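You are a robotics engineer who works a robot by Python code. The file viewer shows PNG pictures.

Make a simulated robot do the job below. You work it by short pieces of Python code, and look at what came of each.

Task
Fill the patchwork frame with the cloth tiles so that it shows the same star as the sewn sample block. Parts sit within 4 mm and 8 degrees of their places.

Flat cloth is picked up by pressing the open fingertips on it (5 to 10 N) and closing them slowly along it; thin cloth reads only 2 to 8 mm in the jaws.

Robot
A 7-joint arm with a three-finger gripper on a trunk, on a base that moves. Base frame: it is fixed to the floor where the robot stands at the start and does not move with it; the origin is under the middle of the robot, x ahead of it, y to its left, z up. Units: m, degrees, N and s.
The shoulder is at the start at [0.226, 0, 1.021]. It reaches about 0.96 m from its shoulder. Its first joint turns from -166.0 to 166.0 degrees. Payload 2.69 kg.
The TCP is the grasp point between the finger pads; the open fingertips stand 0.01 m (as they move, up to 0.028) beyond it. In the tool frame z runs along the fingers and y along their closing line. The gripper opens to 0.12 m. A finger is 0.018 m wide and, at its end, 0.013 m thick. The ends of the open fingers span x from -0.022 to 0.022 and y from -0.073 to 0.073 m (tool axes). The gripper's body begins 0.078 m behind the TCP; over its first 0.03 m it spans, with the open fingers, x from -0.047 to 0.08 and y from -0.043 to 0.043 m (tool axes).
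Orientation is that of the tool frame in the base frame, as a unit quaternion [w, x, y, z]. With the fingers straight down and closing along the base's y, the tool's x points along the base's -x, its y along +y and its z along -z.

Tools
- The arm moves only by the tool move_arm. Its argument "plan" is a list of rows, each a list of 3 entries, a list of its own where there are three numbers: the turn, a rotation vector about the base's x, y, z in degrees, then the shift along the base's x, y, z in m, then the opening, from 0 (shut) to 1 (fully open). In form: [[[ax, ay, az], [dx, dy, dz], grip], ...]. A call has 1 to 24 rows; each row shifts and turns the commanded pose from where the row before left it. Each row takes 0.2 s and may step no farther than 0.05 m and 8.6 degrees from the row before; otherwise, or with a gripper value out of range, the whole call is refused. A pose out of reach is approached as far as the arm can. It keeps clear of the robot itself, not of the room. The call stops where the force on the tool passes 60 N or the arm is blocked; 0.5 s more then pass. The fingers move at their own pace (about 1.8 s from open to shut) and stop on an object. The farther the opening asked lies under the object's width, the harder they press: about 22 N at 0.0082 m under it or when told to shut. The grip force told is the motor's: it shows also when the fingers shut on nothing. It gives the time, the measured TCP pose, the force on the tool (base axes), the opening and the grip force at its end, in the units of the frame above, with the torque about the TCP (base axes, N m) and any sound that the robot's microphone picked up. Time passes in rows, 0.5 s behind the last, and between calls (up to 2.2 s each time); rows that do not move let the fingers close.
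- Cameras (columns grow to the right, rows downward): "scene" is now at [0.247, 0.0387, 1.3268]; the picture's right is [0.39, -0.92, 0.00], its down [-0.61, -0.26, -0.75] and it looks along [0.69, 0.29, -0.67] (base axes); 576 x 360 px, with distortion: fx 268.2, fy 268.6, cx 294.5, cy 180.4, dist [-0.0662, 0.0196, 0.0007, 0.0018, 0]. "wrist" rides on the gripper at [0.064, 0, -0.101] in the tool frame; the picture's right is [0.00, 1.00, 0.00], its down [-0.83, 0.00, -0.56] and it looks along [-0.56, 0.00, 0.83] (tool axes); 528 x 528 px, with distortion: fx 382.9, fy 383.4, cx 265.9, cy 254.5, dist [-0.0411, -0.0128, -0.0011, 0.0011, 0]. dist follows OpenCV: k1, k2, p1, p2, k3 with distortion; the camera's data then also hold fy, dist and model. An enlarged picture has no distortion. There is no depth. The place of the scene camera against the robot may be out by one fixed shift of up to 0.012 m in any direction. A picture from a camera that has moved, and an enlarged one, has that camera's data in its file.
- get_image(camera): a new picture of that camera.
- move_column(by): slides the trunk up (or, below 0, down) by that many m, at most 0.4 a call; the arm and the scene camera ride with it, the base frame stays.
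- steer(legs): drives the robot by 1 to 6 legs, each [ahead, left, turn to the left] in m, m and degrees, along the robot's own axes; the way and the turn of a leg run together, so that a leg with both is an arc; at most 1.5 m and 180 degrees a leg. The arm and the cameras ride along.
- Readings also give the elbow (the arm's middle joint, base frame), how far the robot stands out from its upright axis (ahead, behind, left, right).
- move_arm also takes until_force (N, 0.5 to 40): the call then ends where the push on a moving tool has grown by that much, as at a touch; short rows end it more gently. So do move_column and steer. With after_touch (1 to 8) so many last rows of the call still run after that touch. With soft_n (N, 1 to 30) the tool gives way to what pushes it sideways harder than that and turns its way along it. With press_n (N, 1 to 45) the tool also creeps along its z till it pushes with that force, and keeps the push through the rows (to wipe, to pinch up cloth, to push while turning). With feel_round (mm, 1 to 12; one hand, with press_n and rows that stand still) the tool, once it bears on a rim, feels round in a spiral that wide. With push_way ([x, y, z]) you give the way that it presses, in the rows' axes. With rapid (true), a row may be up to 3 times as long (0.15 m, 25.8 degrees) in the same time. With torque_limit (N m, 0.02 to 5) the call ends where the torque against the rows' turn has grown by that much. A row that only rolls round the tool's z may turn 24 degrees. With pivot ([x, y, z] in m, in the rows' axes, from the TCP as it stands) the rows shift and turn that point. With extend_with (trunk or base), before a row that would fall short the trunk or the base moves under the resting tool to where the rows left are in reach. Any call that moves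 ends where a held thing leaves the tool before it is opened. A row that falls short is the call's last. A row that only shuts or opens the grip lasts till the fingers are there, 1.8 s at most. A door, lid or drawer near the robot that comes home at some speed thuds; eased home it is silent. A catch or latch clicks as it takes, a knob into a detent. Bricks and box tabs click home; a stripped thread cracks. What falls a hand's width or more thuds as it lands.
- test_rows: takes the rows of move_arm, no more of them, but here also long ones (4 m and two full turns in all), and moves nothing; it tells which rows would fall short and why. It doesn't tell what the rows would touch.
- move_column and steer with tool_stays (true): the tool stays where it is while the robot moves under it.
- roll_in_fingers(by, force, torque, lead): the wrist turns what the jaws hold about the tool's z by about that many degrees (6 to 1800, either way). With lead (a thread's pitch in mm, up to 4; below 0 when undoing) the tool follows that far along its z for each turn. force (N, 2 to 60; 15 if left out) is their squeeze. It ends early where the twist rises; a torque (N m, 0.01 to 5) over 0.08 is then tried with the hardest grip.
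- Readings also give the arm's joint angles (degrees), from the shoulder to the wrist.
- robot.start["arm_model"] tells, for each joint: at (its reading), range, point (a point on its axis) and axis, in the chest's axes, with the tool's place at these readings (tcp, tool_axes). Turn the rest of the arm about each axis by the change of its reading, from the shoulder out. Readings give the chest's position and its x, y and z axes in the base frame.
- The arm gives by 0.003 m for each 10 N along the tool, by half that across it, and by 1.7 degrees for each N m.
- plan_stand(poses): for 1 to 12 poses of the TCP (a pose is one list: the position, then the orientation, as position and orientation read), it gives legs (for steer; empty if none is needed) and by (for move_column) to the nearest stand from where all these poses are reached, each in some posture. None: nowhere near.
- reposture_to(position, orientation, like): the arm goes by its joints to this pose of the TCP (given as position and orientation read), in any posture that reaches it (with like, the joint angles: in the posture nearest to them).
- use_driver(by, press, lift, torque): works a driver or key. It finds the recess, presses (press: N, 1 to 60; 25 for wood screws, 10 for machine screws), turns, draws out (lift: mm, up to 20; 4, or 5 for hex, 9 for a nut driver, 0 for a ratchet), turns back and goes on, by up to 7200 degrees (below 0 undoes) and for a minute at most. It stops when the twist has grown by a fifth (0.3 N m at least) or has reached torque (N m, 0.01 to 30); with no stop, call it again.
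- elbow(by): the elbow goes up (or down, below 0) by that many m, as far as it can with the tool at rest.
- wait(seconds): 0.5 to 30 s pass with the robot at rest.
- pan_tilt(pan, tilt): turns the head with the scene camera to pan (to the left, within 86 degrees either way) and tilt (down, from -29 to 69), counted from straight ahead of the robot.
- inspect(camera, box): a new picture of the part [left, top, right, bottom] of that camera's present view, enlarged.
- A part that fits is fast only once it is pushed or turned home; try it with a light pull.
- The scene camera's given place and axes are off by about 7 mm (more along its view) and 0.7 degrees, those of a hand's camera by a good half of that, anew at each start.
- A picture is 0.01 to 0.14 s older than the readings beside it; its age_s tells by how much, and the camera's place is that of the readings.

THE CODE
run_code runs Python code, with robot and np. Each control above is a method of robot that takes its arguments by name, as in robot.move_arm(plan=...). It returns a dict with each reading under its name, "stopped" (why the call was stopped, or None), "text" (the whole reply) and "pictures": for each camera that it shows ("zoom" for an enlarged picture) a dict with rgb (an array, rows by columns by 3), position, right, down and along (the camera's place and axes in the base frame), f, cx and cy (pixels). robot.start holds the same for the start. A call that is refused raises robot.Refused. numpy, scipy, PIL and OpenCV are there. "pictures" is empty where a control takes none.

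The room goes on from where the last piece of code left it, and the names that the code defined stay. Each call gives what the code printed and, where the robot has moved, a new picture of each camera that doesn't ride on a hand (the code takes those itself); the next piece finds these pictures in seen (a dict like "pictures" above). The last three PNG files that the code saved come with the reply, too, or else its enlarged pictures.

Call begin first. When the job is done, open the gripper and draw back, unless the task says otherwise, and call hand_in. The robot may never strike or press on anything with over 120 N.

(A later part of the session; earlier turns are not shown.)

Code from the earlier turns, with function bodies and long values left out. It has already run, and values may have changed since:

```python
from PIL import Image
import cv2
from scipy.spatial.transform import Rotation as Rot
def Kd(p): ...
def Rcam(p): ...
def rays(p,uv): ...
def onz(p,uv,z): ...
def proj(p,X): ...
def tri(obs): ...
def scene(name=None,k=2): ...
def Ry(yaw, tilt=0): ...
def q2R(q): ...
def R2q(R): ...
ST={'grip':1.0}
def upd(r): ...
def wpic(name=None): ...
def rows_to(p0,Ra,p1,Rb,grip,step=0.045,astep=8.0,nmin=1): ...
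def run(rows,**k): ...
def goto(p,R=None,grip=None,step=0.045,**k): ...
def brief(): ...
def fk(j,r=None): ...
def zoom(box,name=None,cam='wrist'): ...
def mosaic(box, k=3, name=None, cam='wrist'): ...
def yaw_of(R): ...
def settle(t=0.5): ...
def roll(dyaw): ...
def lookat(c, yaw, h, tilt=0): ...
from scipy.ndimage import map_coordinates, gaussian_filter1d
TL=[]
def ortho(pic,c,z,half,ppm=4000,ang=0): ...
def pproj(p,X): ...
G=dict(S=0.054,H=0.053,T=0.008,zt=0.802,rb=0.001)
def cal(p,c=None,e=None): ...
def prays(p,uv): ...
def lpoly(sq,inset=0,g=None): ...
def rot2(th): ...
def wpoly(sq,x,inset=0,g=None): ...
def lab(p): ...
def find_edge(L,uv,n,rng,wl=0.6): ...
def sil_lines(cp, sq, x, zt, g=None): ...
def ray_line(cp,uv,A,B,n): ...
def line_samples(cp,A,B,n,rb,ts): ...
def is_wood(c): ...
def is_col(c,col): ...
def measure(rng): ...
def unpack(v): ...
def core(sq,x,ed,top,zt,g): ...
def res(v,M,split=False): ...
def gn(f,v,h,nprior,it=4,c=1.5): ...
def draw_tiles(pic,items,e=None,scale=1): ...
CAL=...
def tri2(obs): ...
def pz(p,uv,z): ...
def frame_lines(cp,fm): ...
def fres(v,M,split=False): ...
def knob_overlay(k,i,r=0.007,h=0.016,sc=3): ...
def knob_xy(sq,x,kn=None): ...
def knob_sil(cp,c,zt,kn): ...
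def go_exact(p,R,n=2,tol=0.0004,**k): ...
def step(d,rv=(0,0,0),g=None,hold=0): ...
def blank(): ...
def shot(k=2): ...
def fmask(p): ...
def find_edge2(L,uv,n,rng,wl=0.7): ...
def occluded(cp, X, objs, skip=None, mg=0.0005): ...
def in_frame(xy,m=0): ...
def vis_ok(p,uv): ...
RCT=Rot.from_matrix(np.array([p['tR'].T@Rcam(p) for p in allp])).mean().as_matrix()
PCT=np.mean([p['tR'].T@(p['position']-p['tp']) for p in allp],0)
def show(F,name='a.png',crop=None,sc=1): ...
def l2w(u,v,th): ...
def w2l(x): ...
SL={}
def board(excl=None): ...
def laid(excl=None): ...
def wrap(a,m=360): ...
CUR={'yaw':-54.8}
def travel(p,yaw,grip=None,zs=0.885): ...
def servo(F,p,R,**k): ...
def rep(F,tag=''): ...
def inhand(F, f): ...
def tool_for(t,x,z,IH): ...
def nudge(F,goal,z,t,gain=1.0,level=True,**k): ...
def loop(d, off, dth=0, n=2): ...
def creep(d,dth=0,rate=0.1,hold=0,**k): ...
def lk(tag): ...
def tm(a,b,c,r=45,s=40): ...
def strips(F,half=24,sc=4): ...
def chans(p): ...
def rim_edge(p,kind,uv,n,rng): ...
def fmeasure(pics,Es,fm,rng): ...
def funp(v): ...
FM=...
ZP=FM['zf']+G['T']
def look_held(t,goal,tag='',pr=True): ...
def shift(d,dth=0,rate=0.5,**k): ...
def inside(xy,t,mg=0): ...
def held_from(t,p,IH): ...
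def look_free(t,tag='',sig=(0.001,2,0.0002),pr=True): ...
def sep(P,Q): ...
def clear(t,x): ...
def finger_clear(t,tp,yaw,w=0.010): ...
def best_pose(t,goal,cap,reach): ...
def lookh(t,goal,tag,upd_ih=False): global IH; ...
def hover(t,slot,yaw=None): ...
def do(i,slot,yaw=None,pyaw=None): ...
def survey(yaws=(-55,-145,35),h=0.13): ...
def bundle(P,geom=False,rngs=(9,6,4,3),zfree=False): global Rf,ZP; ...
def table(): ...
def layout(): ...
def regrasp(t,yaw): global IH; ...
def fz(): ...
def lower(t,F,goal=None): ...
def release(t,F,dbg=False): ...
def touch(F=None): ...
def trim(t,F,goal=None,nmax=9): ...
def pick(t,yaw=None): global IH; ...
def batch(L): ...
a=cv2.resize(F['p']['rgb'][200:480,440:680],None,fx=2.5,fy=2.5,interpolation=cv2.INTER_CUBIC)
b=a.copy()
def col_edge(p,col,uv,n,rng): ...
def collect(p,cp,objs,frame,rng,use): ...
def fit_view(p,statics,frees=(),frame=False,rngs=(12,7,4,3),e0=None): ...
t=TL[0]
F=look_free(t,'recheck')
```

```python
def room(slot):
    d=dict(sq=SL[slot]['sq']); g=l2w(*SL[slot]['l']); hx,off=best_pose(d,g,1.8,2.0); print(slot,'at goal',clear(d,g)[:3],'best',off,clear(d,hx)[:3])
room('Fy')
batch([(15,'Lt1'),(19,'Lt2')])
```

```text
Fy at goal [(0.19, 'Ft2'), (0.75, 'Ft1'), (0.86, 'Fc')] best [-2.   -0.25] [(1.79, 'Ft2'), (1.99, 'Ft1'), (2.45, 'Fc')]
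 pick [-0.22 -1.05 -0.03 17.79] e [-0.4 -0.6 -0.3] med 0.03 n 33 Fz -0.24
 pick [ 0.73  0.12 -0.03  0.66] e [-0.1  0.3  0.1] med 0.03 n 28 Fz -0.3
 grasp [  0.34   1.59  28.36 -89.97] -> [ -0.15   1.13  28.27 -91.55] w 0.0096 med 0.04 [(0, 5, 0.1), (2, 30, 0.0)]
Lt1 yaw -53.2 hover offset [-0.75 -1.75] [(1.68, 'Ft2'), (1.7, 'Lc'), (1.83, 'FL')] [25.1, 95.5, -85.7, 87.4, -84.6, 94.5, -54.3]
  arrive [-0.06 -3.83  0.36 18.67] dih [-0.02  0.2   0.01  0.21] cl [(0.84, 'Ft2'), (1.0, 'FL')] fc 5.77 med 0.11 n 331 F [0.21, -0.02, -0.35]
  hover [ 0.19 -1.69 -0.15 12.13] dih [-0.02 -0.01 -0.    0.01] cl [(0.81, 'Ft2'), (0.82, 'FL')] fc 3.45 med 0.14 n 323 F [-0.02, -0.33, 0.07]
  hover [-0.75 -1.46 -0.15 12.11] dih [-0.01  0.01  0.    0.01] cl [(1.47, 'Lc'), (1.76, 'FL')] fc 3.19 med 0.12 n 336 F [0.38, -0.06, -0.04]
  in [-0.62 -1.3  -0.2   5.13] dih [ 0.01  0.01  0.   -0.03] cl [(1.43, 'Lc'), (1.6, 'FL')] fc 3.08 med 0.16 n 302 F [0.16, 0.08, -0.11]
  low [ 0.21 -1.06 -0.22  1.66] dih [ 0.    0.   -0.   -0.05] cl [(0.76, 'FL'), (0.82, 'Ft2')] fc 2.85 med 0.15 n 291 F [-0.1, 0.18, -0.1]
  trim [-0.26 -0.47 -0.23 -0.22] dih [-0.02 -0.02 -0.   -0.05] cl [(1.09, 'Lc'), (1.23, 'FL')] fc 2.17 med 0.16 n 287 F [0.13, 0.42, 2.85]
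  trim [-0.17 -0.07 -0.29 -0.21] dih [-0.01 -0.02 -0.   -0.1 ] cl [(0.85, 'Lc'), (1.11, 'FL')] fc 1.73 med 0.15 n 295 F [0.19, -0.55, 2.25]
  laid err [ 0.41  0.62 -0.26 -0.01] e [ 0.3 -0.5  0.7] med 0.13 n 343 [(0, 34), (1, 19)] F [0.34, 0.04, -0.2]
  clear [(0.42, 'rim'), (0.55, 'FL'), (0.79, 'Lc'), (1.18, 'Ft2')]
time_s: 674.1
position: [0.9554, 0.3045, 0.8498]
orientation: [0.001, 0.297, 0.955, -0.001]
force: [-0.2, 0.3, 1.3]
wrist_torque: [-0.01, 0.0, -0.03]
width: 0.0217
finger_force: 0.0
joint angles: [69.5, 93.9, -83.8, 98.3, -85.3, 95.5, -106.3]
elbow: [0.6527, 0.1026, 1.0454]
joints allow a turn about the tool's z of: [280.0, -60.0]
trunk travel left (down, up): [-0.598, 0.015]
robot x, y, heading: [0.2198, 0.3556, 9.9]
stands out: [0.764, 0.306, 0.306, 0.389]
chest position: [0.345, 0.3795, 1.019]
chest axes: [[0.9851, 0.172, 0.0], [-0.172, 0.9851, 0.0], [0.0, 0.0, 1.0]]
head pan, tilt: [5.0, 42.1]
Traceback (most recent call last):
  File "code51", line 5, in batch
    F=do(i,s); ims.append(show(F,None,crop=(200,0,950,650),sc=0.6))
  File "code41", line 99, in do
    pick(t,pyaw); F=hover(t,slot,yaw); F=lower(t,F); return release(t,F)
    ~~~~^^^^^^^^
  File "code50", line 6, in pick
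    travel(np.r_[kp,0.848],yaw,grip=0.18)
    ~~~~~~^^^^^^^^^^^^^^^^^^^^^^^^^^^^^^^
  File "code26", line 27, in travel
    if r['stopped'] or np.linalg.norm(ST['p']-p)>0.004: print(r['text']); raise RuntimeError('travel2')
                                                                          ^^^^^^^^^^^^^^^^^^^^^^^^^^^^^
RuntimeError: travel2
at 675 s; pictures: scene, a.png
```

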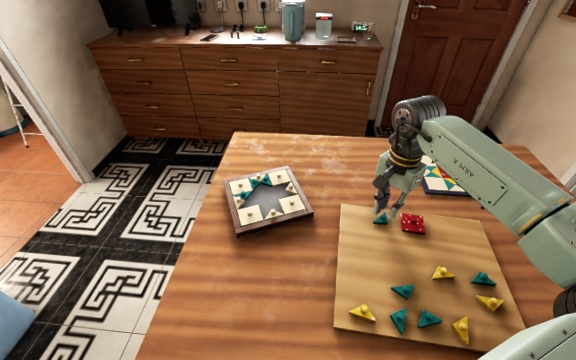

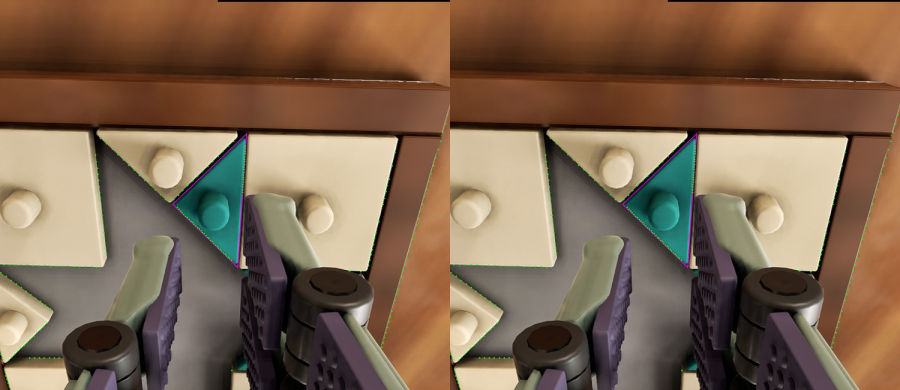

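```python
print(ST['p'],knob_xy(False,TL[19]['x']),ST['r']['mean force'])
def travel(p,yaw,grip=None,zs=0.885):
    if grip is not None: ST['grip']=grip
    g=ST['grip']; p0=ST['p'].copy(); rows=[]
    y0=CUR['yaw']+wrap(yaw_of(ST['R'])-CUR['yaw']); dy=yaw-y0
    a=np.r_[p0[:2],max(zs,p0[2])]; b=np.r_[p[:2],max(zs,p[2])]
    rows+=rows_to(p0,ST['R'],a,Ry(y0),g,step=0.02)
    n=int(max(1,np.ceil(np.linalg.norm(b-a)/0.04),np.ceil(abs(dy)/8.4)))
    rows+=[[[0,0,dy/n],((b-a)/n).tolist(),g]]*n
    r=run(rows); CUR['yaw']=yaw
    if r['stopped'] or 'short' in r['text']: print(r['text']); raise RuntimeError('travel')
    settle()
    r=goto(p,Ry(yaw),step=0.015); settle()
    if r['stopped'] or np.linalg.norm(ST['p']-p)>0.006: print(r['text']); raise RuntimeError('travel2')
batch([(19,'Lt2'),(9,'Nt1')])
```

```text
[0.9554 0.3043 0.8502] [0.959  0.3033] [0.23, -0.11, 0.25]
 pick [-1.16 -1.32  0.02 16.6 ] e [-1.3 -1.  -0.4] med 0.08 n 40 Fz 0.26
 pick [-0.45 -1.    0.22  0.34] e [-1.1 -0.6 -0.1] med 0.15 n 50 Fz -0.18
 pick [-0.11 -0.04  0.23  0.3 ] e [-0.3 -1.3 -0.4] med 0.19 n 48 Fz 0.23
 grasp [  0.     1.3   27.99 -90.23] -> [  1.01   1.01  27.94 -88.18] w 0.0103 med 0.09 [(0, 4, 0.1), (1, 3, 0.1), (2, 5, 0.6)]
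Lt2 yaw -236.5 hover offset [ 1.   -1.75] [(1.35, 'NL'), (1.38, 'Lc'), (2.58, 'Lt1')] [29.1, 106.2, -94.8, 94.7, -74.0, 83.9, 130.4]
  arrive [ 1.95 -3.12  0.05 19.16] dih [ 0.07 -0.05  0.07 -0.  ] cl [(1.71, 'Lc'), (2.29, 'NL')] fc 4.25 med 0.22 n 237 F [0.11, 0.08, 0.25]
  hover [ 1.49 -1.86 -0.04 10.94] dih [-0.   -0.02  0.05 -0.1 ] cl [(1.1, 'Lc'), (1.86, 'NL')] fc 2.98 med 0.20 n 235 F [-0.2, -0.03, -0.21]
  in [ 1.69 -1.9   0.09  6.5 ] dih [ 0.02 -0.04  0.01  0.13] cl [(1.04, 'Lc'), (2.0, 'NL')] fc 3.01 med 0.21 n 198 F [0.27, 0.12, -0.37]
  low [-0.1  -0.63  0.07  0.66] dih [ 0.02 -0.03  0.    0.1 ] cl [(0.21, 'NL'), (1.39, 'Lc')] fc 1.76 med 0.18 n 183 F [0.25, 0.65, 1.02]
  trim [ 0.91  0.02 -0.04  0.5 ] dih [0. 0. 0. 0.] cl [(0.17, 'Lc'), (0.97, 'rim')] fc 1.13 med 0.19 n 179 F [-0.53, 0.03, 1.88]
  trim [-0.15 -0.64 -0.68  0.51] dih [-0.03  0.08 -0.   -0.64] cl [(0.27, 'NL'), (1.1, 'Lc')] fc 1.86 med 0.21 n 187 F [0.73, 0.94, 2.51]
  trim [-0.01 -0.47 -0.15  0.54] dih [-0.    0.1  -0.   -0.55] cl [(0.4, 'NL'), (1.12, 'Lc')] fc 1.42 med 0.22 n 188 F [0.15, -1.3, 2.68]
  laid err [ 0.37 -0.08 -1.56  0.01] e [-0.5 -0.6 -0.1] med 0.20 n 270 [(0, 34), (1, 21)] F [0.04, -0.49, -0.33]
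  clear [(-0.05, 'Lc'), (0.37, 'NL'), (0.84, 'rim'), (2.21, 'Lt1')]
 pick [ 1.54 -2.87 -0.02 16.81] e [ 0.1 -0.6 -0.1] med 0.16 n 105 Fz 0.13
 pick [-0.51  0.06 -0.04  0.36] e [-0.4 -0.5 -1. ] med 0.10 n 74 Fz 0.31
 grasp [ -0.25   0.58  28.06 -89.96] -> [  0.04   1.02  27.98 -88.46] w 0.0099 med 0.05 [(0, 4, 0.1), (2, 28, 0.0)]
Nt1 yaw 33.7 hover offset [ 1.75 -1.  ] [(1.28, 'Nc'), (1.32, 'NL'), (2.53, 'Lt2')] [37.9, 94.1, -83.4, 102.3, -84.5, 95.5, -138.9]
  arrive [ 2.08 -2.3   0.14 18.65] dih [-0.05  0.1  -0.    0.12] cl [(0.54, 'Nc'), (2.55, 'NL')] fc 2.91 med 0.18 n 352 F [-0.14, 0.16, 0.08]
  hover [ 1.59 -1.25  0.11 11.87] dih [-0.    0.02 -0.01 -0.01] cl [(0.95, 'Nc'), (1.52, 'NL')] fc 2.39 med 0.19 n 319 F [0.01, -0.06, 0.17]
  in [ 1.09 -0.75  0.02  5.54] dih [-0.04 -0.05 -0.   -0.06] cl [(0.99, 'Nc'), (1.07, 'NL')] fc 1.62 med 0.19 n 290 F [-0.18, -0.05, 0.16]
  low [ 0.58 -0.49  0.47  1.82] dih [-0.04 -0.04 -0.   -0.1 ] cl [(0.58, 'NL'), (0.62, 'Nc')] fc 1.28 med 0.19 n 280 F [-0.21, 0.01, 0.22]
  trim [-0.16 -0.66 -0.02 -0.39] dih [0.03 0.03 0.   0.05] cl [(0.16, 'Nc'), (0.85, 'rim')] fc 0.5 med 0.21 n 286 F [0.55, -0.23, 2.78]
  trim [-0.07 -0.28 -0.05 -0.39] dih [0.03 0.03 0.   0.05] cl [(0.49, 'Nc'), (0.63, 'NL')] fc 0.57 med 0.22 n 292 F [0.66, -0.13, 2.76]
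  laid err [-0.48 -0.31 -0.3  -0.01] e [ 1.2  0.1 -0.6] med 0.21 n 336 [(0, 31), (1, 19)] F [0.37, -0.07, -0.37]
  clear [(0.12, 'Nc'), (0.57, 'rim'), (0.78, 'NL'), (1.99, 'Lt2')]
at 756 s; pictures: scene, a.png
```

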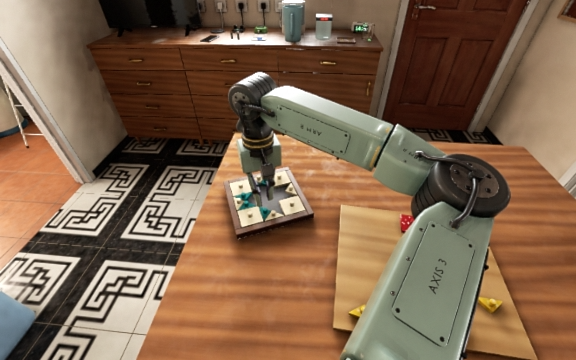

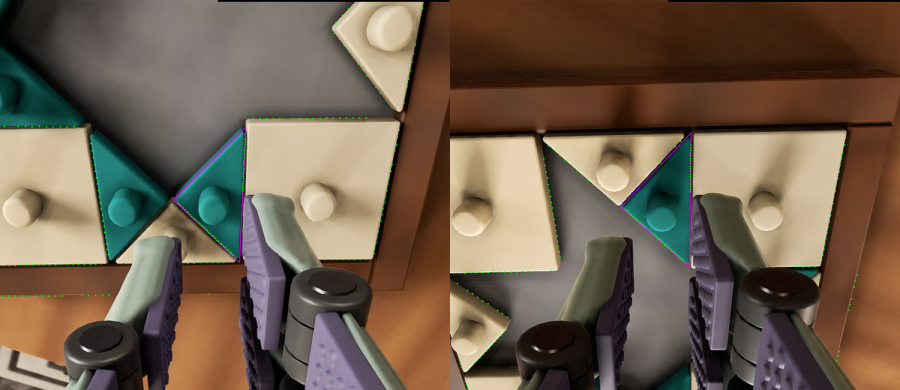

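```python
batch([(7,'Nt2'),(2,'Rt1')])
```

```text
pick [ 0.3  -1.92  0.05 16.15] e [-0.5 -0.3 -0.1] med 0.10 n 132 Fz 0.0
 pick [0.35 0.22 0.05 0.45] e [-0.5  0.4 -0.7] med 0.07 n 96 Fz 0.14
 grasp [ -0.31   0.79  28.14 -90.05] -> [ -0.44   1.33  28.06 -91.72] w 0.01 med 0.09 [(0, 5, 0.1), (2, 26, 0.1)]
Nt2 yaw -143.0 hover offset [2. 1.] [(1.37, 'NR'), (1.48, 'Nc'), (2.16, 'Nt1')] [40.5, 105.5, -91.9, 100.3, -75.2, 85.2, 31.7]
  arrive [ 4.41  0.15 -0.19 18.15] dih [ 0.33  0.3   0.03 -0.39] cl [(0.48, 'NR'), (3.71, 'Nc')] fc 5.04 med 0.08 n 252 F [0.22, 0.18, -0.15]
  hover [ 3.    0.81 -0.29 11.42] dih [ 0.01 -0.03  0.   -0.1 ] cl [(1.1, 'NR'), (2.19, 'Nc')] fc 3.63 med 0.09 n 247 F [-0.16, 0.05, -0.12]
  in [ 2.43  1.14 -0.21  6.24] dih [-0.02 -0.02 -0.    0.08] cl [(1.46, 'NR'), (1.59, 'Nc')] fc 3.09 med 0.09 n 211 F [-0.05, 0.08, -0.24]
  low [ 0.84  0.74 -0.35  1.48] dih [-0.07 -0.08 -0.01 -0.06] cl [(0.7, 'Nc'), (0.99, 'NR')] fc 1.71 med 0.10 n 196 F [0.02, -0.35, -0.09]
  trim [-0.35  0.24 -0.32 -0.17] dih [-0.06 -0.07 -0.01 -0.06] cl [(0.22, 'Nc'), (0.5, 'NR')] fc 0.42 med 0.09 n 192 F [-0.08, 0.11, 2.39]
  laid err [-0.02  0.64 -0.03 -0.01] e [ 0.6 -1.3 -0.3] med 0.13 n 250 [(0, 34), (1, 17)] F [0.12, 0.06, 0.29]
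  clear [(0.3, 'Nc'), (0.97, 'rim'), (0.99, 'Nt1'), (1.02, 'NR')]
 pick [ 1.45 -1.29  0.3  18.17] e [-1.4 -0.9 -0.2] med 0.12 n 82 Fz -0.27
 pick [ 0.23 -0.72 -0.2   0.64] e [-0.8 -0.3 -1.3] med 0.12 n 69 Fz -0.08
 pick [ 0.24 -0.69 -0.2  -0.37] e [-0.8 -0.8 -0.2] med 0.17 n 78 Fz -0.14
 grasp [ -0.53   1.52  27.32 -89.8 ] -> [ -0.43   1.27  27.24 -92.3 ] w 0.0102 med 0.06 [(0, 6, 0.1), (2, 30, 0.0)]
Rt1 yaw -232.4 hover offset [0.75 2.  ] [(1.84, 'Rc'), (1.97, 'NR'), (2.12, 'Nt2')] [37.6, 104.5, -93.8, 88.7, -75.4, 86.2, 112.4]
  arrive [ 2.73 -0.88  0.06 19.47] dih [-0.    0.11  0.01 -0.04] cl [(-1.62, 'Rc'), (0.11, 'rim')] fc 0.4 med 0.19 n 324 F [0.27, -0.22, -0.19]
  hover [-0.33  2.73  0.03 12.04] dih [-0.    0.01  0.   -0.03] cl [(0.88, 'NR'), (1.04, 'Nt2')] fc 4.12 med 0.25 n 331 F [0.1, 0.39, 0.0]
  hover [-0.3   2.72  0.02 12.1 ] dih [ 0.  0.  0. -0.] cl [(0.91, 'NR'), (1.06, 'Nt2')] fc 4.12 med 0.24 n 324 F [-0.09, 0.09, -0.58]
  in [ 0.02  2.45 -0.05  5.85] dih [ 0.01  0.01 -0.   -0.08] cl [(1.25, 'NR'), (1.41, 'Nt2')] fc 3.84 med 0.29 n 280 F [-0.38, -0.09, 0.11]
  low [ 0.34  1.15 -0.01  1.86] dih [ 0.01  0.01  0.   -0.03] cl [(1.52, 'Rc'), (1.57, 'NR')] fc 2.52 med 0.30 n 287 F [0.46, 0.09, -0.18]
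  trim [-0.07 -0.15 -0.05 -0.27] dih [ 0.01  0.01 -0.   -0.09] cl [(0.86, 'rim'), (0.91, 'Rc')] fc 1.24 med 0.30 n 287 F [0.24, 0.84, 1.13]
  laid err [-0.13 -0.73  0.74 -0.01] e [-0.3 -1.  -0.5] med 0.27 n 322 [(0, 33), (1, 7)] F [0.06, -0.22, -0.02]
  clear [(0.15, 'rim'), (0.21, 'Rc'), (0.74, 'NR'), (2.83, 'Nt2')]
at 824 s; pictures: scene, a.png
```

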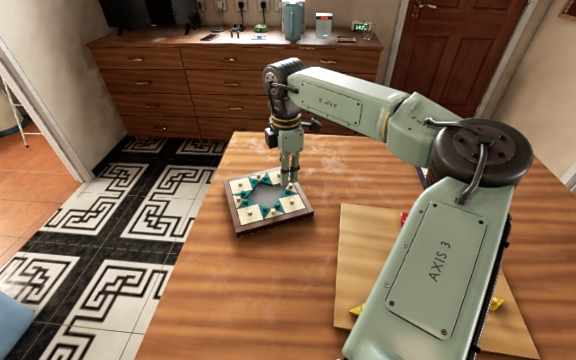

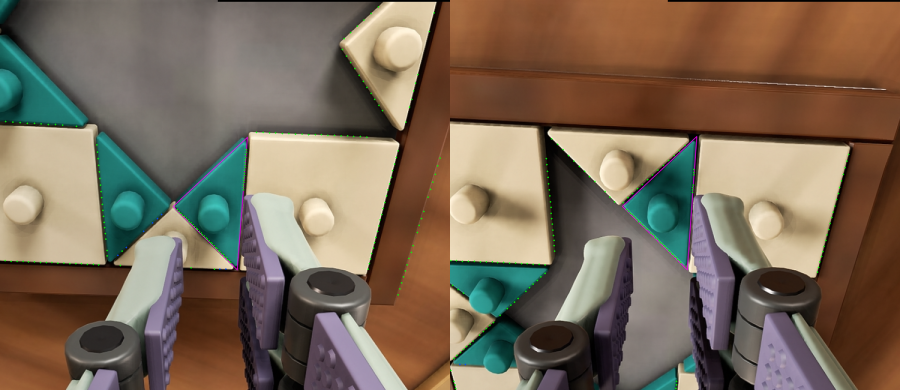

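```python
F=do(3,'Rt2')
SV=survey((-55,35,-145,-235)); B=bundle(SV,False); table()
for s in ('Fy','Ly','Ny','Ry','C'): room(s)
show(B[1],'a.png',sc=0.7,crop=(100,120,1330,1120));
```

```text
pick [ 1.7  -0.29  0.03 17.99] e [ 0.3 -1.5  0.1] med 0.08 n 55 Fz -0.1
 pick [ 0.58 -0.08  0.04  1.29] e [-0.3 -0.6 -0.7] med 0.06 n 44 Fz 0.1
 pick [-0.36  0.21  0.04  0.49] e [-1.2  0.1 -1.4] med 0.10 n 41 Fz 0.07
 grasp [  0.31   0.9   28.19 -90.04] -> [  0.2    1.05  28.11 -88.14] w 0.0098 med 0.04 [(1, 2, 0.0), (2, 30, 0.0)]
Rt2 yaw -56.6 hover offset [-0.5   1.75] [(1.3, 'Rc'), (1.33, 'FR'), (1.93, 'Ft1')] [32.2, 94.3, -84.0, 80.9, -86.4, 96.6, -64.5]
  arrive [ 1.03  1.34  0.59 19.14] dih [0.06 0.31 0.07 0.54] cl [(-0.48, 'FR'), (0.68, 'Ft1')] fc 2.65 med 0.18 n 254 F [0.01, -0.34, -0.03]
  hover [ 0.1   1.58  0.08 11.  ] dih [ 0.05  0.05  0.05 -0.01] cl [(0.69, 'FR'), (1.37, 'Ft1')] fc 2.96 med 0.15 n 256 F [-0.28, 0.17, 0.08]
  hover [ 0.12  1.6   0.04 11.02] dih [ 0.01  0.01  0.04 -0.04] cl [(0.69, 'FR'), (1.33, 'Ft1')] fc 2.98 med 0.14 n 242 F [0.79, 0.41, -0.01]
  hover [ 0.12  1.57  0.12 11.03] dih [-0.03  0.    0.04  0.07] cl [(0.65, 'FR'), (1.37, 'Ft1')] fc 2.97 med 0.16 n 244 F [0.08, 0.1, -0.03]
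  hover [-0.39  1.91  0.05 10.91] dih [ 0.01  0.01  0.03 -0.05] cl [(1.19, 'FR'), (1.48, 'Rc')] fc 3.29 med 0.12 n 240 F [-0.3, -0.02, -0.18]
  in [-0.57  1.82  0.1   6.87] dih [-0.01 -0.04 -0.01  0.04] cl [(1.29, 'Rc'), (1.35, 'FR')] fc 3.2 med 0.12 n 214 F [-0.07, 0.2, -0.1]
  low [-0.04  1.46  0.02  0.29] dih [-0.06 -0.08 -0.01 -0.03] cl [(0.86, 'FR'), (1.42, 'Rc')] fc 2.91 med 0.09 n 197 F [0.1, -0.35, -0.01]
  trim [ 0.08 -0.93  0.11 -0.61] dih [-0.01 -0.04 -0.    0.09] cl [(-0.2, 'Rc'), (0.09, 'rim')] fc 0.46 med 0.11 n 200 F [0.23, 0.58, 2.06]
  trim [ 0.03 -0.85  0.17 -0.66] dih [-0.03 -0.08 -0.    0.15] cl [(-0.2, 'Rc'), (0.18, 'rim')] fc 0.64 med 0.11 n 195 F [0.44, -0.83, 2.71]
  trim [-0.48  0.16 -0.02 -0.68] dih [-0.03 -0.03 -0.   -0.08] cl [(0.2, 'Rc'), (1.16, 'rim')] fc 1.62 med 0.11 n 194 F [1.05, -0.41, 2.66]
  trim [ 0.6   0.84  0.44 -0.7 ] dih [-0.06 -0.17 -0.01  0.41] cl [(0.01, 'FR'), (1.04, 'Ft1')] fc 2.32 med 0.10 n 198 F [0.27, 0.21, 2.13]
  trim [-0.17  0.7  -0.49 -0.69] dih [-0.04 -0.04 -0.   -0.06] cl [(0.72, 'Rc'), (0.95, 'FR')] fc 2.26 med 0.09 n 200 F [0.35, 1.17, 2.59]
  trim [ 0.05  0.44  0.38 -0.71] dih [-0.05 -0.16 -0.    0.32] cl [(0.6, 'FR'), (0.68, 'Rc')] fc 1.85 med 0.10 n 195 F [-1.23, -0.18, 2.54]
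  laid err [-0.6   0.39 -0.42 -0.  ] e [ 0.3 -0.9 -0.2] med 0.12 n 289 [(0, 31), (1, 19)] F [0.31, -0.12, -0.61]
  clear [(0.22, 'Rc'), (1.32, 'rim'), (1.42, 'FR'), (1.66, 'Rt1')]
bundle med 0.19 {'a': 84.78, 'b': 100.84, 'zr': 807.42, 'zf': 799.42} ZP 809.13
Ft2 [-0.12  0.14 -1.1  -0.  ] [(0.1, 'FL'), (0.68, 'Fc')]
Rt1 [ 0.05 -0.66  0.64 -0.  ] [(0.24, 'rim'), (0.34, 'Rc')]
Rt2 [-0.36 -0.11 -0.23 -0.  ] [(0.05, 'Rc'), (0.85, 'rim')]
Nc [ 0.24 -0.33 -0.07 -0.  ] [(0.03, 'Nt2'), (0.46, 'Nt1')]
Nt2 [-0.29  0.45  0.09 -0.  ] [(0.03, 'Nc'), (0.72, 'Nt1')]
FR [ 0.05 -0.5  -0.07  0.01] [(-0.03, 'rim'), (1.29, 'Rt2')]
Nt1 [-0.35 -0.43 -0.23 -0.  ] [(0.46, 'Nc'), (0.69, 'rim')]
Fc [ 0.01  0.16 -0.23  0.  ] [(0.38, 'rim'), (0.6, 'Ft1')]
Ft1 [ 0.13  0.27  0.29 -0.  ] [(0.6, 'Fc'), (0.82, 'rim')]
Lc [ 0.25 -0.02 -0.26 -0.  ] [(0.16, 'Lt2'), (0.4, 'rim')]
NL [ 0.52 -0.59 -0.38  0.01] [(0.42, 'Lt2'), (0.74, 'Nt1')]
Lt1 [ 0.6   0.31 -0.18 -0.  ] [(0.42, 'FL'), (0.72, 'rim')]
NR [-0.13  0.5  -0.01  0.01] [(0.36, 'rim'), (0.84, 'Rt1')]
Rc [ 0.53  0.27 -0.12  0.  ] [(0.05, 'Rt2'), (0.34, 'Rt1')]
Lt2 [ 0.46  0.23 -1.39 -0.  ] [(0.16, 'Lc'), (0.42, 'NL')]
FL [ 0.16 -0.18  0.04  0.01] [(0.1, 'Ft2'), (0.32, 'rim')]
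Fy at goal [(0.76, 'Ft2'), (0.83, 'Ft1'), (0.88, 'Fc')] best [-1.5  0. ] [(1.83, 'Ft2'), (1.9, 'Ft1'), (1.95, 'Fc')]
Ly at goal [(0.52, 'Lt2'), (0.81, 'Lc'), (1.39, 'Nt1')] best [ 0.5  -1.25] [(1.77, 'Lt2'), (1.82, 'Lc'), (1.92, 'FL')]
Ny at goal [(0.78, 'Nc'), (0.83, 'Nt1'), (0.83, 'Nt2')] best [1.75 0.  ] [(1.85, 'NL'), (2.02, 'Nc'), (2.07, 'Nt1')]
Ry at goal [(0.76, 'Rt2'), (0.92, 'Rc'), (1.04, 'Ft1')] best [0.  1.5] [(1.83, 'Rt2'), (1.89, 'Nt2'), (1.98, 'Rc')]
C at goal [(1.09, 'NL'), (1.55, 'NR'), (1.61, 'FL')] best [ 0.5  -0.25] [(1.48, 'FL'), (1.49, 'Ft1'), (1.59, 'NL')]
at 890 s; pictures: scene, a.png
```

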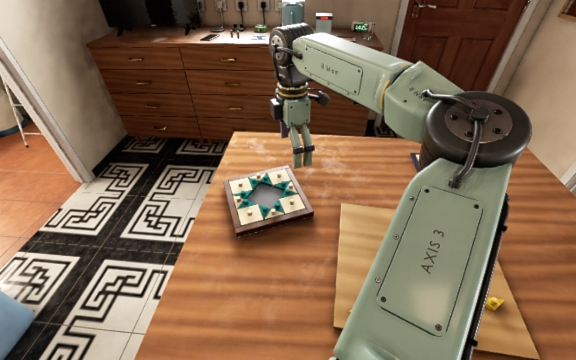

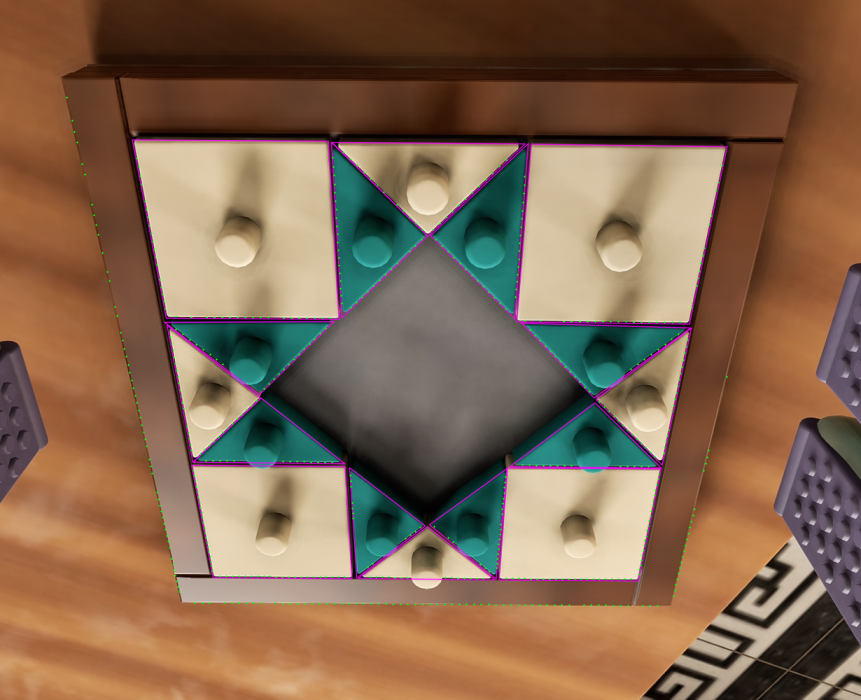

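```python
batch([(1,'Fy'),(5,'Ly')])
```

```text
pick [ 0.52  0.26 -0.09 15.72] e [ 0.6 -0.8  0.4] med 0.07 n 30 Fz 0.31
 pick [ 0.96  1.17 -0.07  1.14] e [ 0.3 -0.6  1.1] med 0.08 n 19 Fz 0.0
 pick [-0.09  1.18 -0.1   0.83] e [-0.1 -0.7  0.7] med 0.08 n 15 Fz 0.44
 pick [-0.41 -0.69 -0.06 -0.25] e [-0.5 -0.2 -0. ] med 0.04 n 15 Fz -0.03
 grasp [ -0.22   0.21  27.45 -89.94] -> [ -0.41   1.18  27.37 -91.02] w 0.0102 med 0.02 [(2, 29, 0.0)]
Fy yaw -233.7 hover offset [-1.5  0. ] [(1.83, 'Ft2'), (1.9, 'Ft1'), (1.95, 'Fc')] [24.8, 105.2, -98.3, 77.9, -73.5, 85.8, 114.8]
  arrive [ 0.41 -3.06 -0.02 19.38] dih [-0.08 -0.1  -0.   -0.17] cl [(-1.62, 'Ft1'), (-0.66, 'FR')] fc -1.4 med 0.22 n 294 F [0.44, 0.19, -0.08]
  hover [-1.89 -0.2   0.02 12.04] dih [-0.05 -0.    0.    0.05] cl [(2.04, 'Ft1'), (2.11, 'Rt2')] fc 1.52 med 0.25 n 282 F [0.07, 0.16, -0.19]
  in [-1.87 -0.2   0.11  5.07] dih [0.03 0.04 0.01 0.07] cl [(2.04, 'Ft1'), (2.06, 'Rt2')] fc 1.53 med 0.24 n 238 F [-0.14, -0.41, 0.18]
  low [-0.64  0.49  0.07  1.17] dih [-0. -0.  0.  0.] cl [(0.86, 'Ft2'), (1.36, 'Fc')] fc 1.55 med 0.26 n 204 F [0.32, -0.09, -0.3]
  trim [-0.02  0.22  0.07 -0.89] dih [-0. -0.  0. -0.] cl [(0.6, 'Ft2'), (0.74, 'Fc')] fc 1.83 med 0.26 n 218 F [-0.32, -0.29, 2.66]
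  laid err [-0.22 -0.35  0.04 -0.01] e [1.  0.7 1.1] med 0.26 n 330 [(0, 34), (1, 17)] F [-0.19, 0.43, 0.28]
  clear [(0.75, 'Ft1'), (0.89, 'Rt2'), (1.15, 'Ft2'), (1.27, 'Fc')]
 pick [-2.81 -1.93 -0.2  15.87] e [0.  0.1 0.8] med 0.11 n 22 Fz 0.55
 pick [-0.99  1.12  0.11  0.08] e [-0.5  0.1 -0.2] med 0.07 n 13 Fz 0.03
 pick [ 0.24  0.74  0.17 -0.16] e [ 0.6 -0.5  0.2] med 0.04 n 11 Fz -0.17
Traceback (most recent call last):
  File "code51", line 5, in batch
    F=do(i,s); ims.append(show(F,None,crop=(200,0,950,650),sc=0.6))
  File "code41", line 99, in do
    pick(t,pyaw); F=hover(t,slot,yaw); F=lower(t,F); return release(t,F)
    ~~~~^^^^^^^^
  File "code50", line 17, in pick
    shift([-0.7*e[0],-0.7*e[1],-0.7*e[3]],rate=1,until_force=4); F,e=lk()
                                                                     ~~^^
  File "code50", line 10, in lk
    assert F['med']<0.5 and F['n']>12 and abs(F['e'][:3]).max()<0.005,'bad board fit'
           ^^^^^^^^^^^^^^^^^^^^^^^^^^^^^^^^^^^^^^^^^^^^^^^^^^^^^^^^^^
AssertionError: bad board fit
at 942 s; pictures: scene, a.png
```

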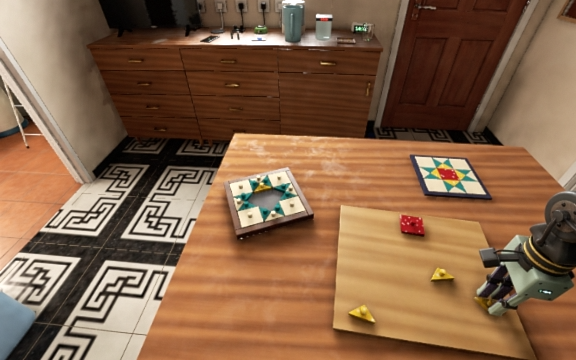

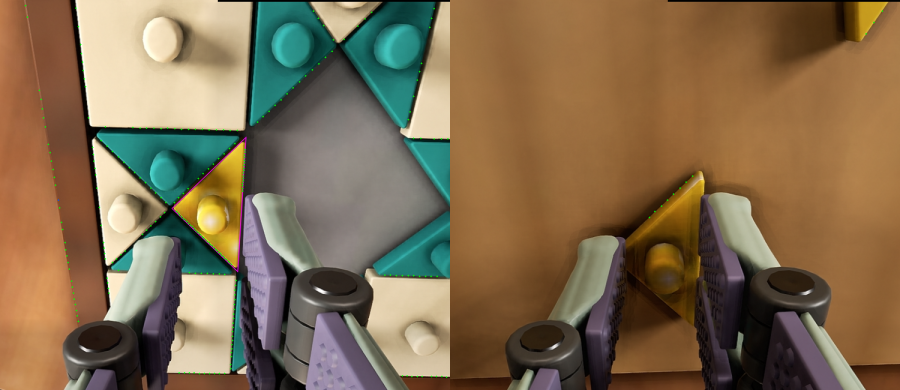

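```python
def col_edge(p,col,uv,n,rng):
    C=chans(p)
    if col not in C:
        f=cv2.GaussianBlur(p['rgb'].astype(np.float32),(0,0),0.7); R_,G_,B_=f[...,0],f[...,1],f[...,2]; m_=np.minimum(R_,G_)
        C[col]={'teal':np.maximum(G_-R_,0),'yellow':np.maximum(m_-1.9*B_,0)+0.25*np.maximum(m_-B_,0),'red':np.maximum(R_-1.7*G_,0)}[col]
    s=np.arange(-rng-4,rng+4.01,0.5); P=uv[:,None,:]+s[None,:,None]*n[:,None,:]; tt=np.c_[-n[:,1],n[:,0]]
    y=sum(map_coordinates(C[col],[(P+o*tt[:,None,:])[...,1],(P+o*tt[:,None,:])[...,0]],order=1,mode='nearest') for o in (-2,0,2))/3
    m=-gaussian_filter1d(y,1.3,axis=1,order=1)*2; mm=m*np.exp(-0.5*(s/(rng*1.5))**2)*np.where(np.roll(y,-6,1)<0.5*np.roll(y,6,1),1,0.2); mm[:,:8]=0; mm[:,-8:]=0
    i=mm.argmax(1).clip(8,len(s)-9); k=np.arange(len(i)); a,b,c=m[k,i-1],m[k,i],m[k,i+1]
    off=s[i]+0.5*np.clip(0.5*(a-c)/np.minimum(a-2*b+c,-1e-9),-1,1)
    return uv+off[:,None]*n,(b>=a)&(b>=c)&(b>5)&(y[k,i+6]<0.6*y[k,i-6])&(y[k,i-6]>(25 if col=='teal' else 35))
def collect(p,cp,objs,frame,rng,use):
    M=[]; L=lab(p)
    for t in use:
        if (np.r_[t['x'][:2],t['z']]-cp['position'])@cp['along']<0.06 or np.linalg.norm(t['x'][:2]-cp['position'][:2])>0.28: continue
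        for e,(A,B,n,top) in enumerate(sil_lines(cp,t['sq'],t['x'],t['z'])):
            X,uv,nn=line_samples(cp,A,B,n,G['rb'],np.linspace(0.03,0.97,int(np.linalg.norm(B-A)/(0.001 if (t.get('free') or not frame) else 0.0025))))
            ok=vis_ok(p,uv)
            if ok.sum()<2: continue
            ok&=~occluded(cp,X,objs,t)
            if frame and not top and t['z']<ZP+0.0085:
                if t['col']!='cream': continue
                xy=X[:,:2]+n[:2]*0.008; ok&=in_frame(xy)
                for o in objs:
                    if o is not t and o['z']<ZP+0.0085: ok&=~inside(xy,o,0.002)
            if ok.sum()<2: continue
            r_=min(rng,t.get('rng',99))
            if t['col']!='cream': q,g=col_edge(p,t['col'],uv[ok],nn[ok],r_)
            else:
                q,s,ci,co=find_edge2(L,uv[ok],nn[ok],r_); g=(s>1.5)&is_col(ci,t['col'])
                if frame and top and t['z']<ZP+0.002: g&=ci[:,0]>co[:,0]
            if g.sum()>=2: M.append(('t',t,e,top,q[g]))
    if frame:
        for kind,side,vis,A,B,n,rb in frame_lines(cp,FM):
            if not vis: continue
            X,uv,nn=line_samples(cp,A,B,n,rb,np.linspace(-0.06,1.06,64) if kind=='out' else np.linspace(0.02,0.98,56))
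            ok=vis_ok(p,uv)&((X-cp['position'])@cp['along']>0.05)
            if ok.sum()<3: continue
            ok&=~occluded(cp,X,objs,mg=0.0015 if kind=='fl' else 0.0005)
            if kind!='out':
                X2=X+n*0.003; X2[:,2]=FM['zf']; ok&=~occluded(cp,X2,objs,mg=0.0015)
            if ok.sum()<3: continue
            q,g=rim_edge(p,kind,uv[ok],nn[ok],rng)
            if g.sum()>=3: M.append(('f',(A,B,n,rb),kind,side,q[g]))
    return M
F=fit_view(shot(),board(),rngs=(16,10,6,4,3)); rep(F); print(inhand(F,TL[5]),[(m[2],len(o),round(float(np.median(o)),1)) for m,o in zip(F['M'],F['o'])])
show(F,'a.png',crop=(300,0,1000,600));
```

```text
tp [0.7914 0.0872 0.8311] yaw -87.41 tilt [0.02 0.27] e [ 0.5 -0.2  1.1  0.1 -0.7 -1.4] med 0.11 n 43
[ -1.2498   1.3019  28.3497 -90.0836] [(0, 11, -0.2), (2, 26, -0.0), (2, 6, -0.1)]
at 942 s; pictures: a.png
```

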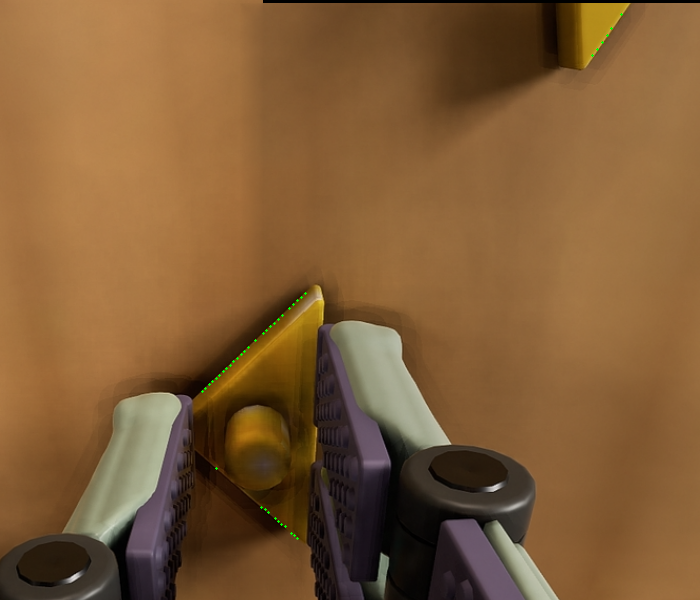

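```python
batch([(5,'Ly'),(4,'Ny')])
```

```text
pick [ 1.6   0.38  0.19 20.32] e [-0.5  0.5  2. ] med 0.13 n 98 Fz -0.05
 pick [-0.14 -1.5   0.2   0.02] e [-0.4  0.2  1. ] med 0.10 n 48 Fz 0.06
 pick [ 0.14 -0.66  0.09 -1.39] e [-0.4  0.7  0.6] med 0.10 n 45 Fz 0.02
 pick [ 0.4   0.31  0.09 -0.44] e [ 0.3 -0.6  1.2] med 0.11 n 48 Fz -0.09
 grasp [ -0.31   0.79  27.27 -90.09] -> [ -0.41   0.96  27.19 -88.2 ] w 0.0108 med 0.07 [(1, 2, 0.1), (2, 27, 0.1)]
Ly yaw -146.5 hover offset [-0.25 -2.  ] [(1.76, 'Fy'), (1.8, 'Lt2'), (1.85, 'NL')] [28.4, 104.7, -94.4, 90.5, -75.4, 85.6, 37.6]
  arrive [ 1.41 -4.6   0.26 19.27] dih [0.09 0.32 0.06 0.46] cl [(0.06, 'Fy'), (3.55, 'FL')] fc 0.46 med 0.19 n 290 F [0.42, -0.29, 0.18]
  hover [-1.16 -1.27  0.22 11.77] dih [-0.01 -0.02  0.04 -0.04] cl [(0.59, 'Lt2'), (0.79, 'NL')] fc 1.2 med 0.19 n 269 F [-0.01, 0.09, 0.34]
  hover [ 0.38 -1.83  0.25 11.86] dih [ 0.   -0.01  0.04  0.02] cl [(1.09, 'Fy'), (2.06, 'Lt2')] fc 1.21 med 0.17 n 269 F [-0.15, 0.17, -0.2]
  in [ 0.06 -2.28  0.31  5.43] dih [-0.03 -0.02 -0.    0.05] cl [(1.4, 'Fy'), (2.14, 'Lt2')] fc 1.5 med 0.20 n 225 F [-0.32, 0.2, 0.14]
  low [ 0.67 -0.7   0.3   2.32] dih [-0.01 -0.01 -0.    0.05] cl [(1.33, 'FL'), (1.41, 'Ft2')] fc 0.95 med 0.19 n 219 F [0.05, 0.06, -0.26]
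  trim [-0.27 -0.24  0.28 -1.64] dih [-0.01 -0.01  0.    0.04] cl [(0.45, 'Lt2'), (1.02, 'Nt1')] fc 1.92 med 0.16 n 211 F [0.49, -0.74, 2.14]
  laid err [ 0.78  0.31 -0.61 -0.02] e [ 0.2 -0.5 -0.1] med 0.20 n 311 [(0, 31), (1, 16)] F [0.17, -0.11, -0.13]
  clear [(0.77, 'Lt1'), (0.98, 'Lt2'), (1.02, 'Ft2'), (1.04, 'Lc')]
 pick [ 0.84 -2.07 -0.08 17.57] e [-0.6 -1.2  1.5] med 0.13 n 61 Fz -0.38
 pick [ 0.98  0.85 -0.08  0.35] e [0.3 0.2 1.6] med 0.12 n 48 Fz -0.08
 pick [ 0.45  1.44 -0.08 -0.55] e [-0.  -0.4 -0.2] med 0.07 n 44 Fz -0.03
 pick [ 0.23 -0.38 -0.16 -1.19] e [-0.6  0.6  0.2] med 0.09 n 41 Fz -0.11
 pick [ 0.21 -0.39 -0.11 -0.2 ] e [-0.7  0.2 -0. ] med 0.09 n 45 Fz -0.01
 grasp [ -0.1    1.52  27.5  -89.89] -> [ -0.4    1.43  27.41 -91.9 ] w 0.01 med 0.09 [(0, 5, 0.0), (2, 26, 0.1)]
Ny yaw -52.8 hover offset [1.75 0.  ] [(1.85, 'NL'), (2.02, 'Nc'), (2.07, 'Nt1')] [37.0, 92.9, -82.2, 98.3, -85.8, 96.9, -55.4]
  arrive [ 2.29 -0.91 -0.36 19.21] dih [ 0.    0.16  0.01 -0.27] cl [(1.66, 'Nt2'), (1.96, 'NR')] fc 0.15 med 0.18 n 313 F [0.32, -0.06, 0.14]
  hover [ 1.48 -0.68  0.11 11.68] dih [ 0.02  0.01  0.   -0.05] cl [(1.43, 'Nt2'), (1.75, 'NR')] fc 0.22 med 0.17 n 298 F [-0.1, 0.13, 0.01]
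  hover [ 1.88  0.27  0.11 10.67] dih [-0.01 -0.01 -0.    0.  ] cl [(1.7, 'NL'), (1.92, 'Nt1')] fc 1.17 med 0.17 n 315 F [-0.08, 0.31, -0.18]
  in [1.79 0.24 0.07 7.2 ] dih [-0.03 -0.03 -0.   -0.01] cl [(1.68, 'NL'), (1.89, 'Nt1')] fc 1.2 med 0.19 n 270 F [-0.36, 0.08, 0.24]
  low [0.12 0.84 0.03 0.78] dih [-0.03 -0.03 -0.   -0.02] cl [(0.25, 'NL'), (0.31, 'Nt1')] fc 1.07 med 0.19 n 249 F [0.06, 0.52, -0.42]
  trim [-0.35 -0.43 -0.1  -0.21] dih [-0.04 -0.05 -0.   -0.12] cl [(0.24, 'Nt2'), (0.32, 'Nc')] fc 0.66 med 0.21 n 256 F [0.15, 0.3, 2.52]
  trim [-0.38 -0.39 -0.16 -0.24] dih [-0.03 -0.04 -0.   -0.18] cl [(0.22, 'Nt2'), (0.27, 'Nc')] fc 0.71 med 0.19 n 247 F [-0.05, -0.04, 2.44]
  laid err [-0.89  0.35  0.16 -0.02] e [2.1 1.  1.7] med 0.23 n 390 [(0, 26), (1, 41)] F [-0.19, 0.05, -0.04]
  clear [(-0.12, 'Nt1'), (0.36, 'Nc'), (0.48, 'Nt2'), (0.73, 'NL')]
at 1026 s; pictures: scene, a.png
```

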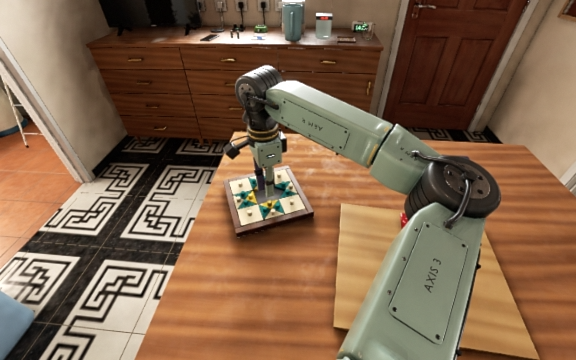

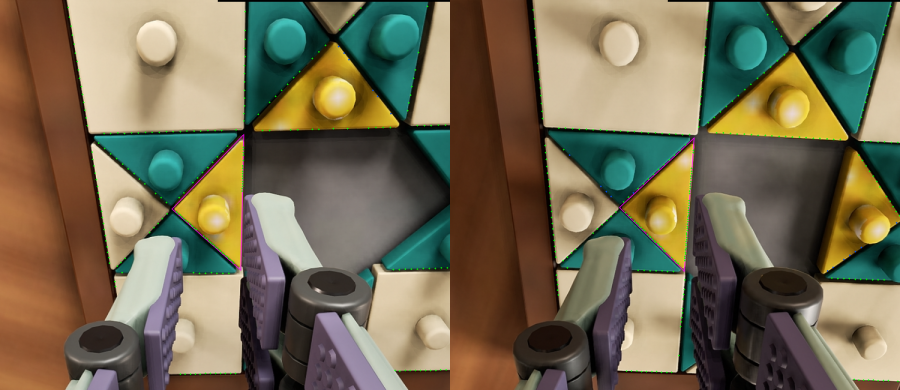

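```python
F=do(10,'Ry')
SV=survey((-235,-145,-55,35)); B=bundle(SV,False); table(); room('C')
show(B[3],'a.png',sc=0.7,crop=(100,120,1330,1120));
```

```text
pick [-0.39 -0.76 -0.07 19.26] e [ 0.3 -1.6  1.2] med 0.12 n 53 Fz -0.47
 pick [ 0.31 -0.38 -0.07 -2.11] e [-0.3 -0.5 -0.3] med 0.21 n 32 Fz 0.06
 pick [-1.36 -0.16 -0.12 -0.38] e [ 0.3 -0.1 -0.1] med 0.11 n 38 Fz 0.18
 pick [-1.37 -0.16 -0.11 -0.38] e [ 0.3 -0.1 -0.1] med 0.11 n 35 Fz 0.0
 pick [ 0.48  0.2  -0.13 -0.85] e [ 0.2  0.  -0. ] med 0.09 n 39 Fz -0.03
 pick [-0.14 -0.21 -0.08  2.03] e [-0.1 -0.7  0.3] med 0.10 n 40 Fz 0.28
 grasp [ -0.32   0.91  29.73 -89.92] -> [ -0.4    1.02  29.65 -90.82] w 0.0098 med 0.07 [(0, 5, 0.0), (2, 22, 0.1)]
Ry yaw 36.1 hover offset [-0.25  1.75] [(1.79, 'Fy'), (1.89, 'Nt2'), (2.18, 'Rt2')] [34.0, 93.0, -83.3, 86.7, -87.3, 96.8, -152.8]
  arrive [ 1.16  1.46 -0.52 18.89] dih [-0.18  0.36 -0.   -0.21] cl [(0.3, 'Fy'), (0.91, 'Rt2')] fc 0.8 med 0.26 n 330 F [0.09, 0.14, 0.05]
  hover [ 0.14  1.6   0.6  12.76] dih [-0.05 -0.01 -0.    0.11] cl [(1.5, 'Fy'), (1.67, 'Rt2')] fc 1.49 med 0.28 n 335 F [0.06, -0.15, -0.05]
  in [-0.02  1.3   1.06  5.71] dih [ 0.01 -0.12  0.    0.48] cl [(1.26, 'Nt2'), (1.47, 'Rt2')] fc 1.62 med 0.26 n 290 F [-0.05, 0.14, -0.16]
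  low [-0.13  0.66  1.06  0.94] dih [ 0.01 -0.13  0.01  0.48] cl [(1.09, 'Rt2'), (1.23, 'Nt2')] fc 1.69 med 0.27 n 276 F [-0.4, -0.16, 0.01]
  trim [-0.16  0.31  0.06 -1.28] dih [ 0.02 -0.11  0.01  0.49] cl [(1.07, 'Nt2'), (1.08, 'Rt2')] fc 1.31 med 0.25 n 263 F [0.16, -1.12, 1.96]
  laid err [-1.33  0.11 -0.19 -0.02] e [0.8 1.1 0.3] med 0.26 n 390 [(0, 31), (1, 19)] F [-0.27, 0.36, 0.14]
  clear [(0.4, 'Rt1'), (0.69, 'NR'), (1.14, 'Nt2'), (1.82, 'Rt2')]
bundle med 0.22 {'a': 84.78, 'b': 100.84, 'zr': 807.42, 'zf': 799.42} ZP 809.13
Ft2 [-0.02  0.14 -1.1  -0.  ] [(0.09, 'FL'), (0.62, 'Fc')]
Fy [-0.64 -0.25  0.02 -0.  ] [(1.18, 'Ft1'), (1.25, 'Rt2')]
Rt1 [ 0.03 -0.69  0.58 -0.  ] [(0.22, 'rim'), (0.36, 'Rc')]
Rt2 [-0.34 -0.18 -0.22 -0.  ] [(-0.0, 'Rc'), (0.79, 'rim')]
Ny [-0.65 -0.09  0.22 -0.  ] [(0.21, 'Nc'), (0.32, 'Nt2')]
Ly [ 0.16 -0.19 -0.49 -0.  ] [(0.9, 'Lt2'), (0.93, 'Lc')]
Nc [ 0.25 -0.33 -0.1  -0.  ] [(0.01, 'Nt2'), (0.21, 'Ny')]
Nt2 [-0.27  0.46  0.15 -0.  ] [(0.01, 'Nc'), (0.32, 'Ny')]
FR [ 0.06 -0.49 -0.05  0.01] [(-0.01, 'rim'), (1.29, 'Rt2')]
Nt1 [-0.38 -0.37 -0.06 -0.  ] [(0.47, 'Ny'), (0.5, 'Nc')]
Ry [-0.71  0.62 -0.09 -0.  ] [(0.77, 'Nt2'), (1.25, 'Rt1')]
Fc [ 0.02  0.14 -0.22  0.  ] [(0.38, 'rim'), (0.58, 'Ft1')]
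Ft1 [ 0.2   0.25  0.26 -0.  ] [(0.58, 'Fc'), (0.76, 'rim')]
Lc [ 0.26 -0.03 -0.3   0.  ] [(0.16, 'Lt2'), (0.39, 'rim')]
NL [ 0.53 -0.6  -0.39  0.01] [(0.46, 'Lt2'), (0.59, 'Nt1')]
Lt1 [ 0.62  0.32 -0.21 -0.  ] [(0.41, 'FL'), (0.71, 'rim')]
NR [-0.12  0.53 -0.01  0.01] [(0.37, 'rim'), (0.81, 'Nt2')]
Rc [ 0.55  0.27 -0.13  0.  ] [(-0.0, 'Rt2'), (0.36, 'Rt1')]
Lt2 [ 0.48  0.26 -1.33 -0.  ] [(0.16, 'Lc'), (0.46, 'NL')]
FL [ 0.18 -0.21  0.02  0.01] [(0.09, 'Ft2'), (0.3, 'rim')]
C at goal [(0.65, 'Ry'), (0.66, 'Fy'), (0.88, 'Ly')] best [0. 0.] [(0.65, 'Ry'), (0.66, 'Fy'), (0.88, 'Ly')]
at 1099 s; pictures: scene, a.png
```

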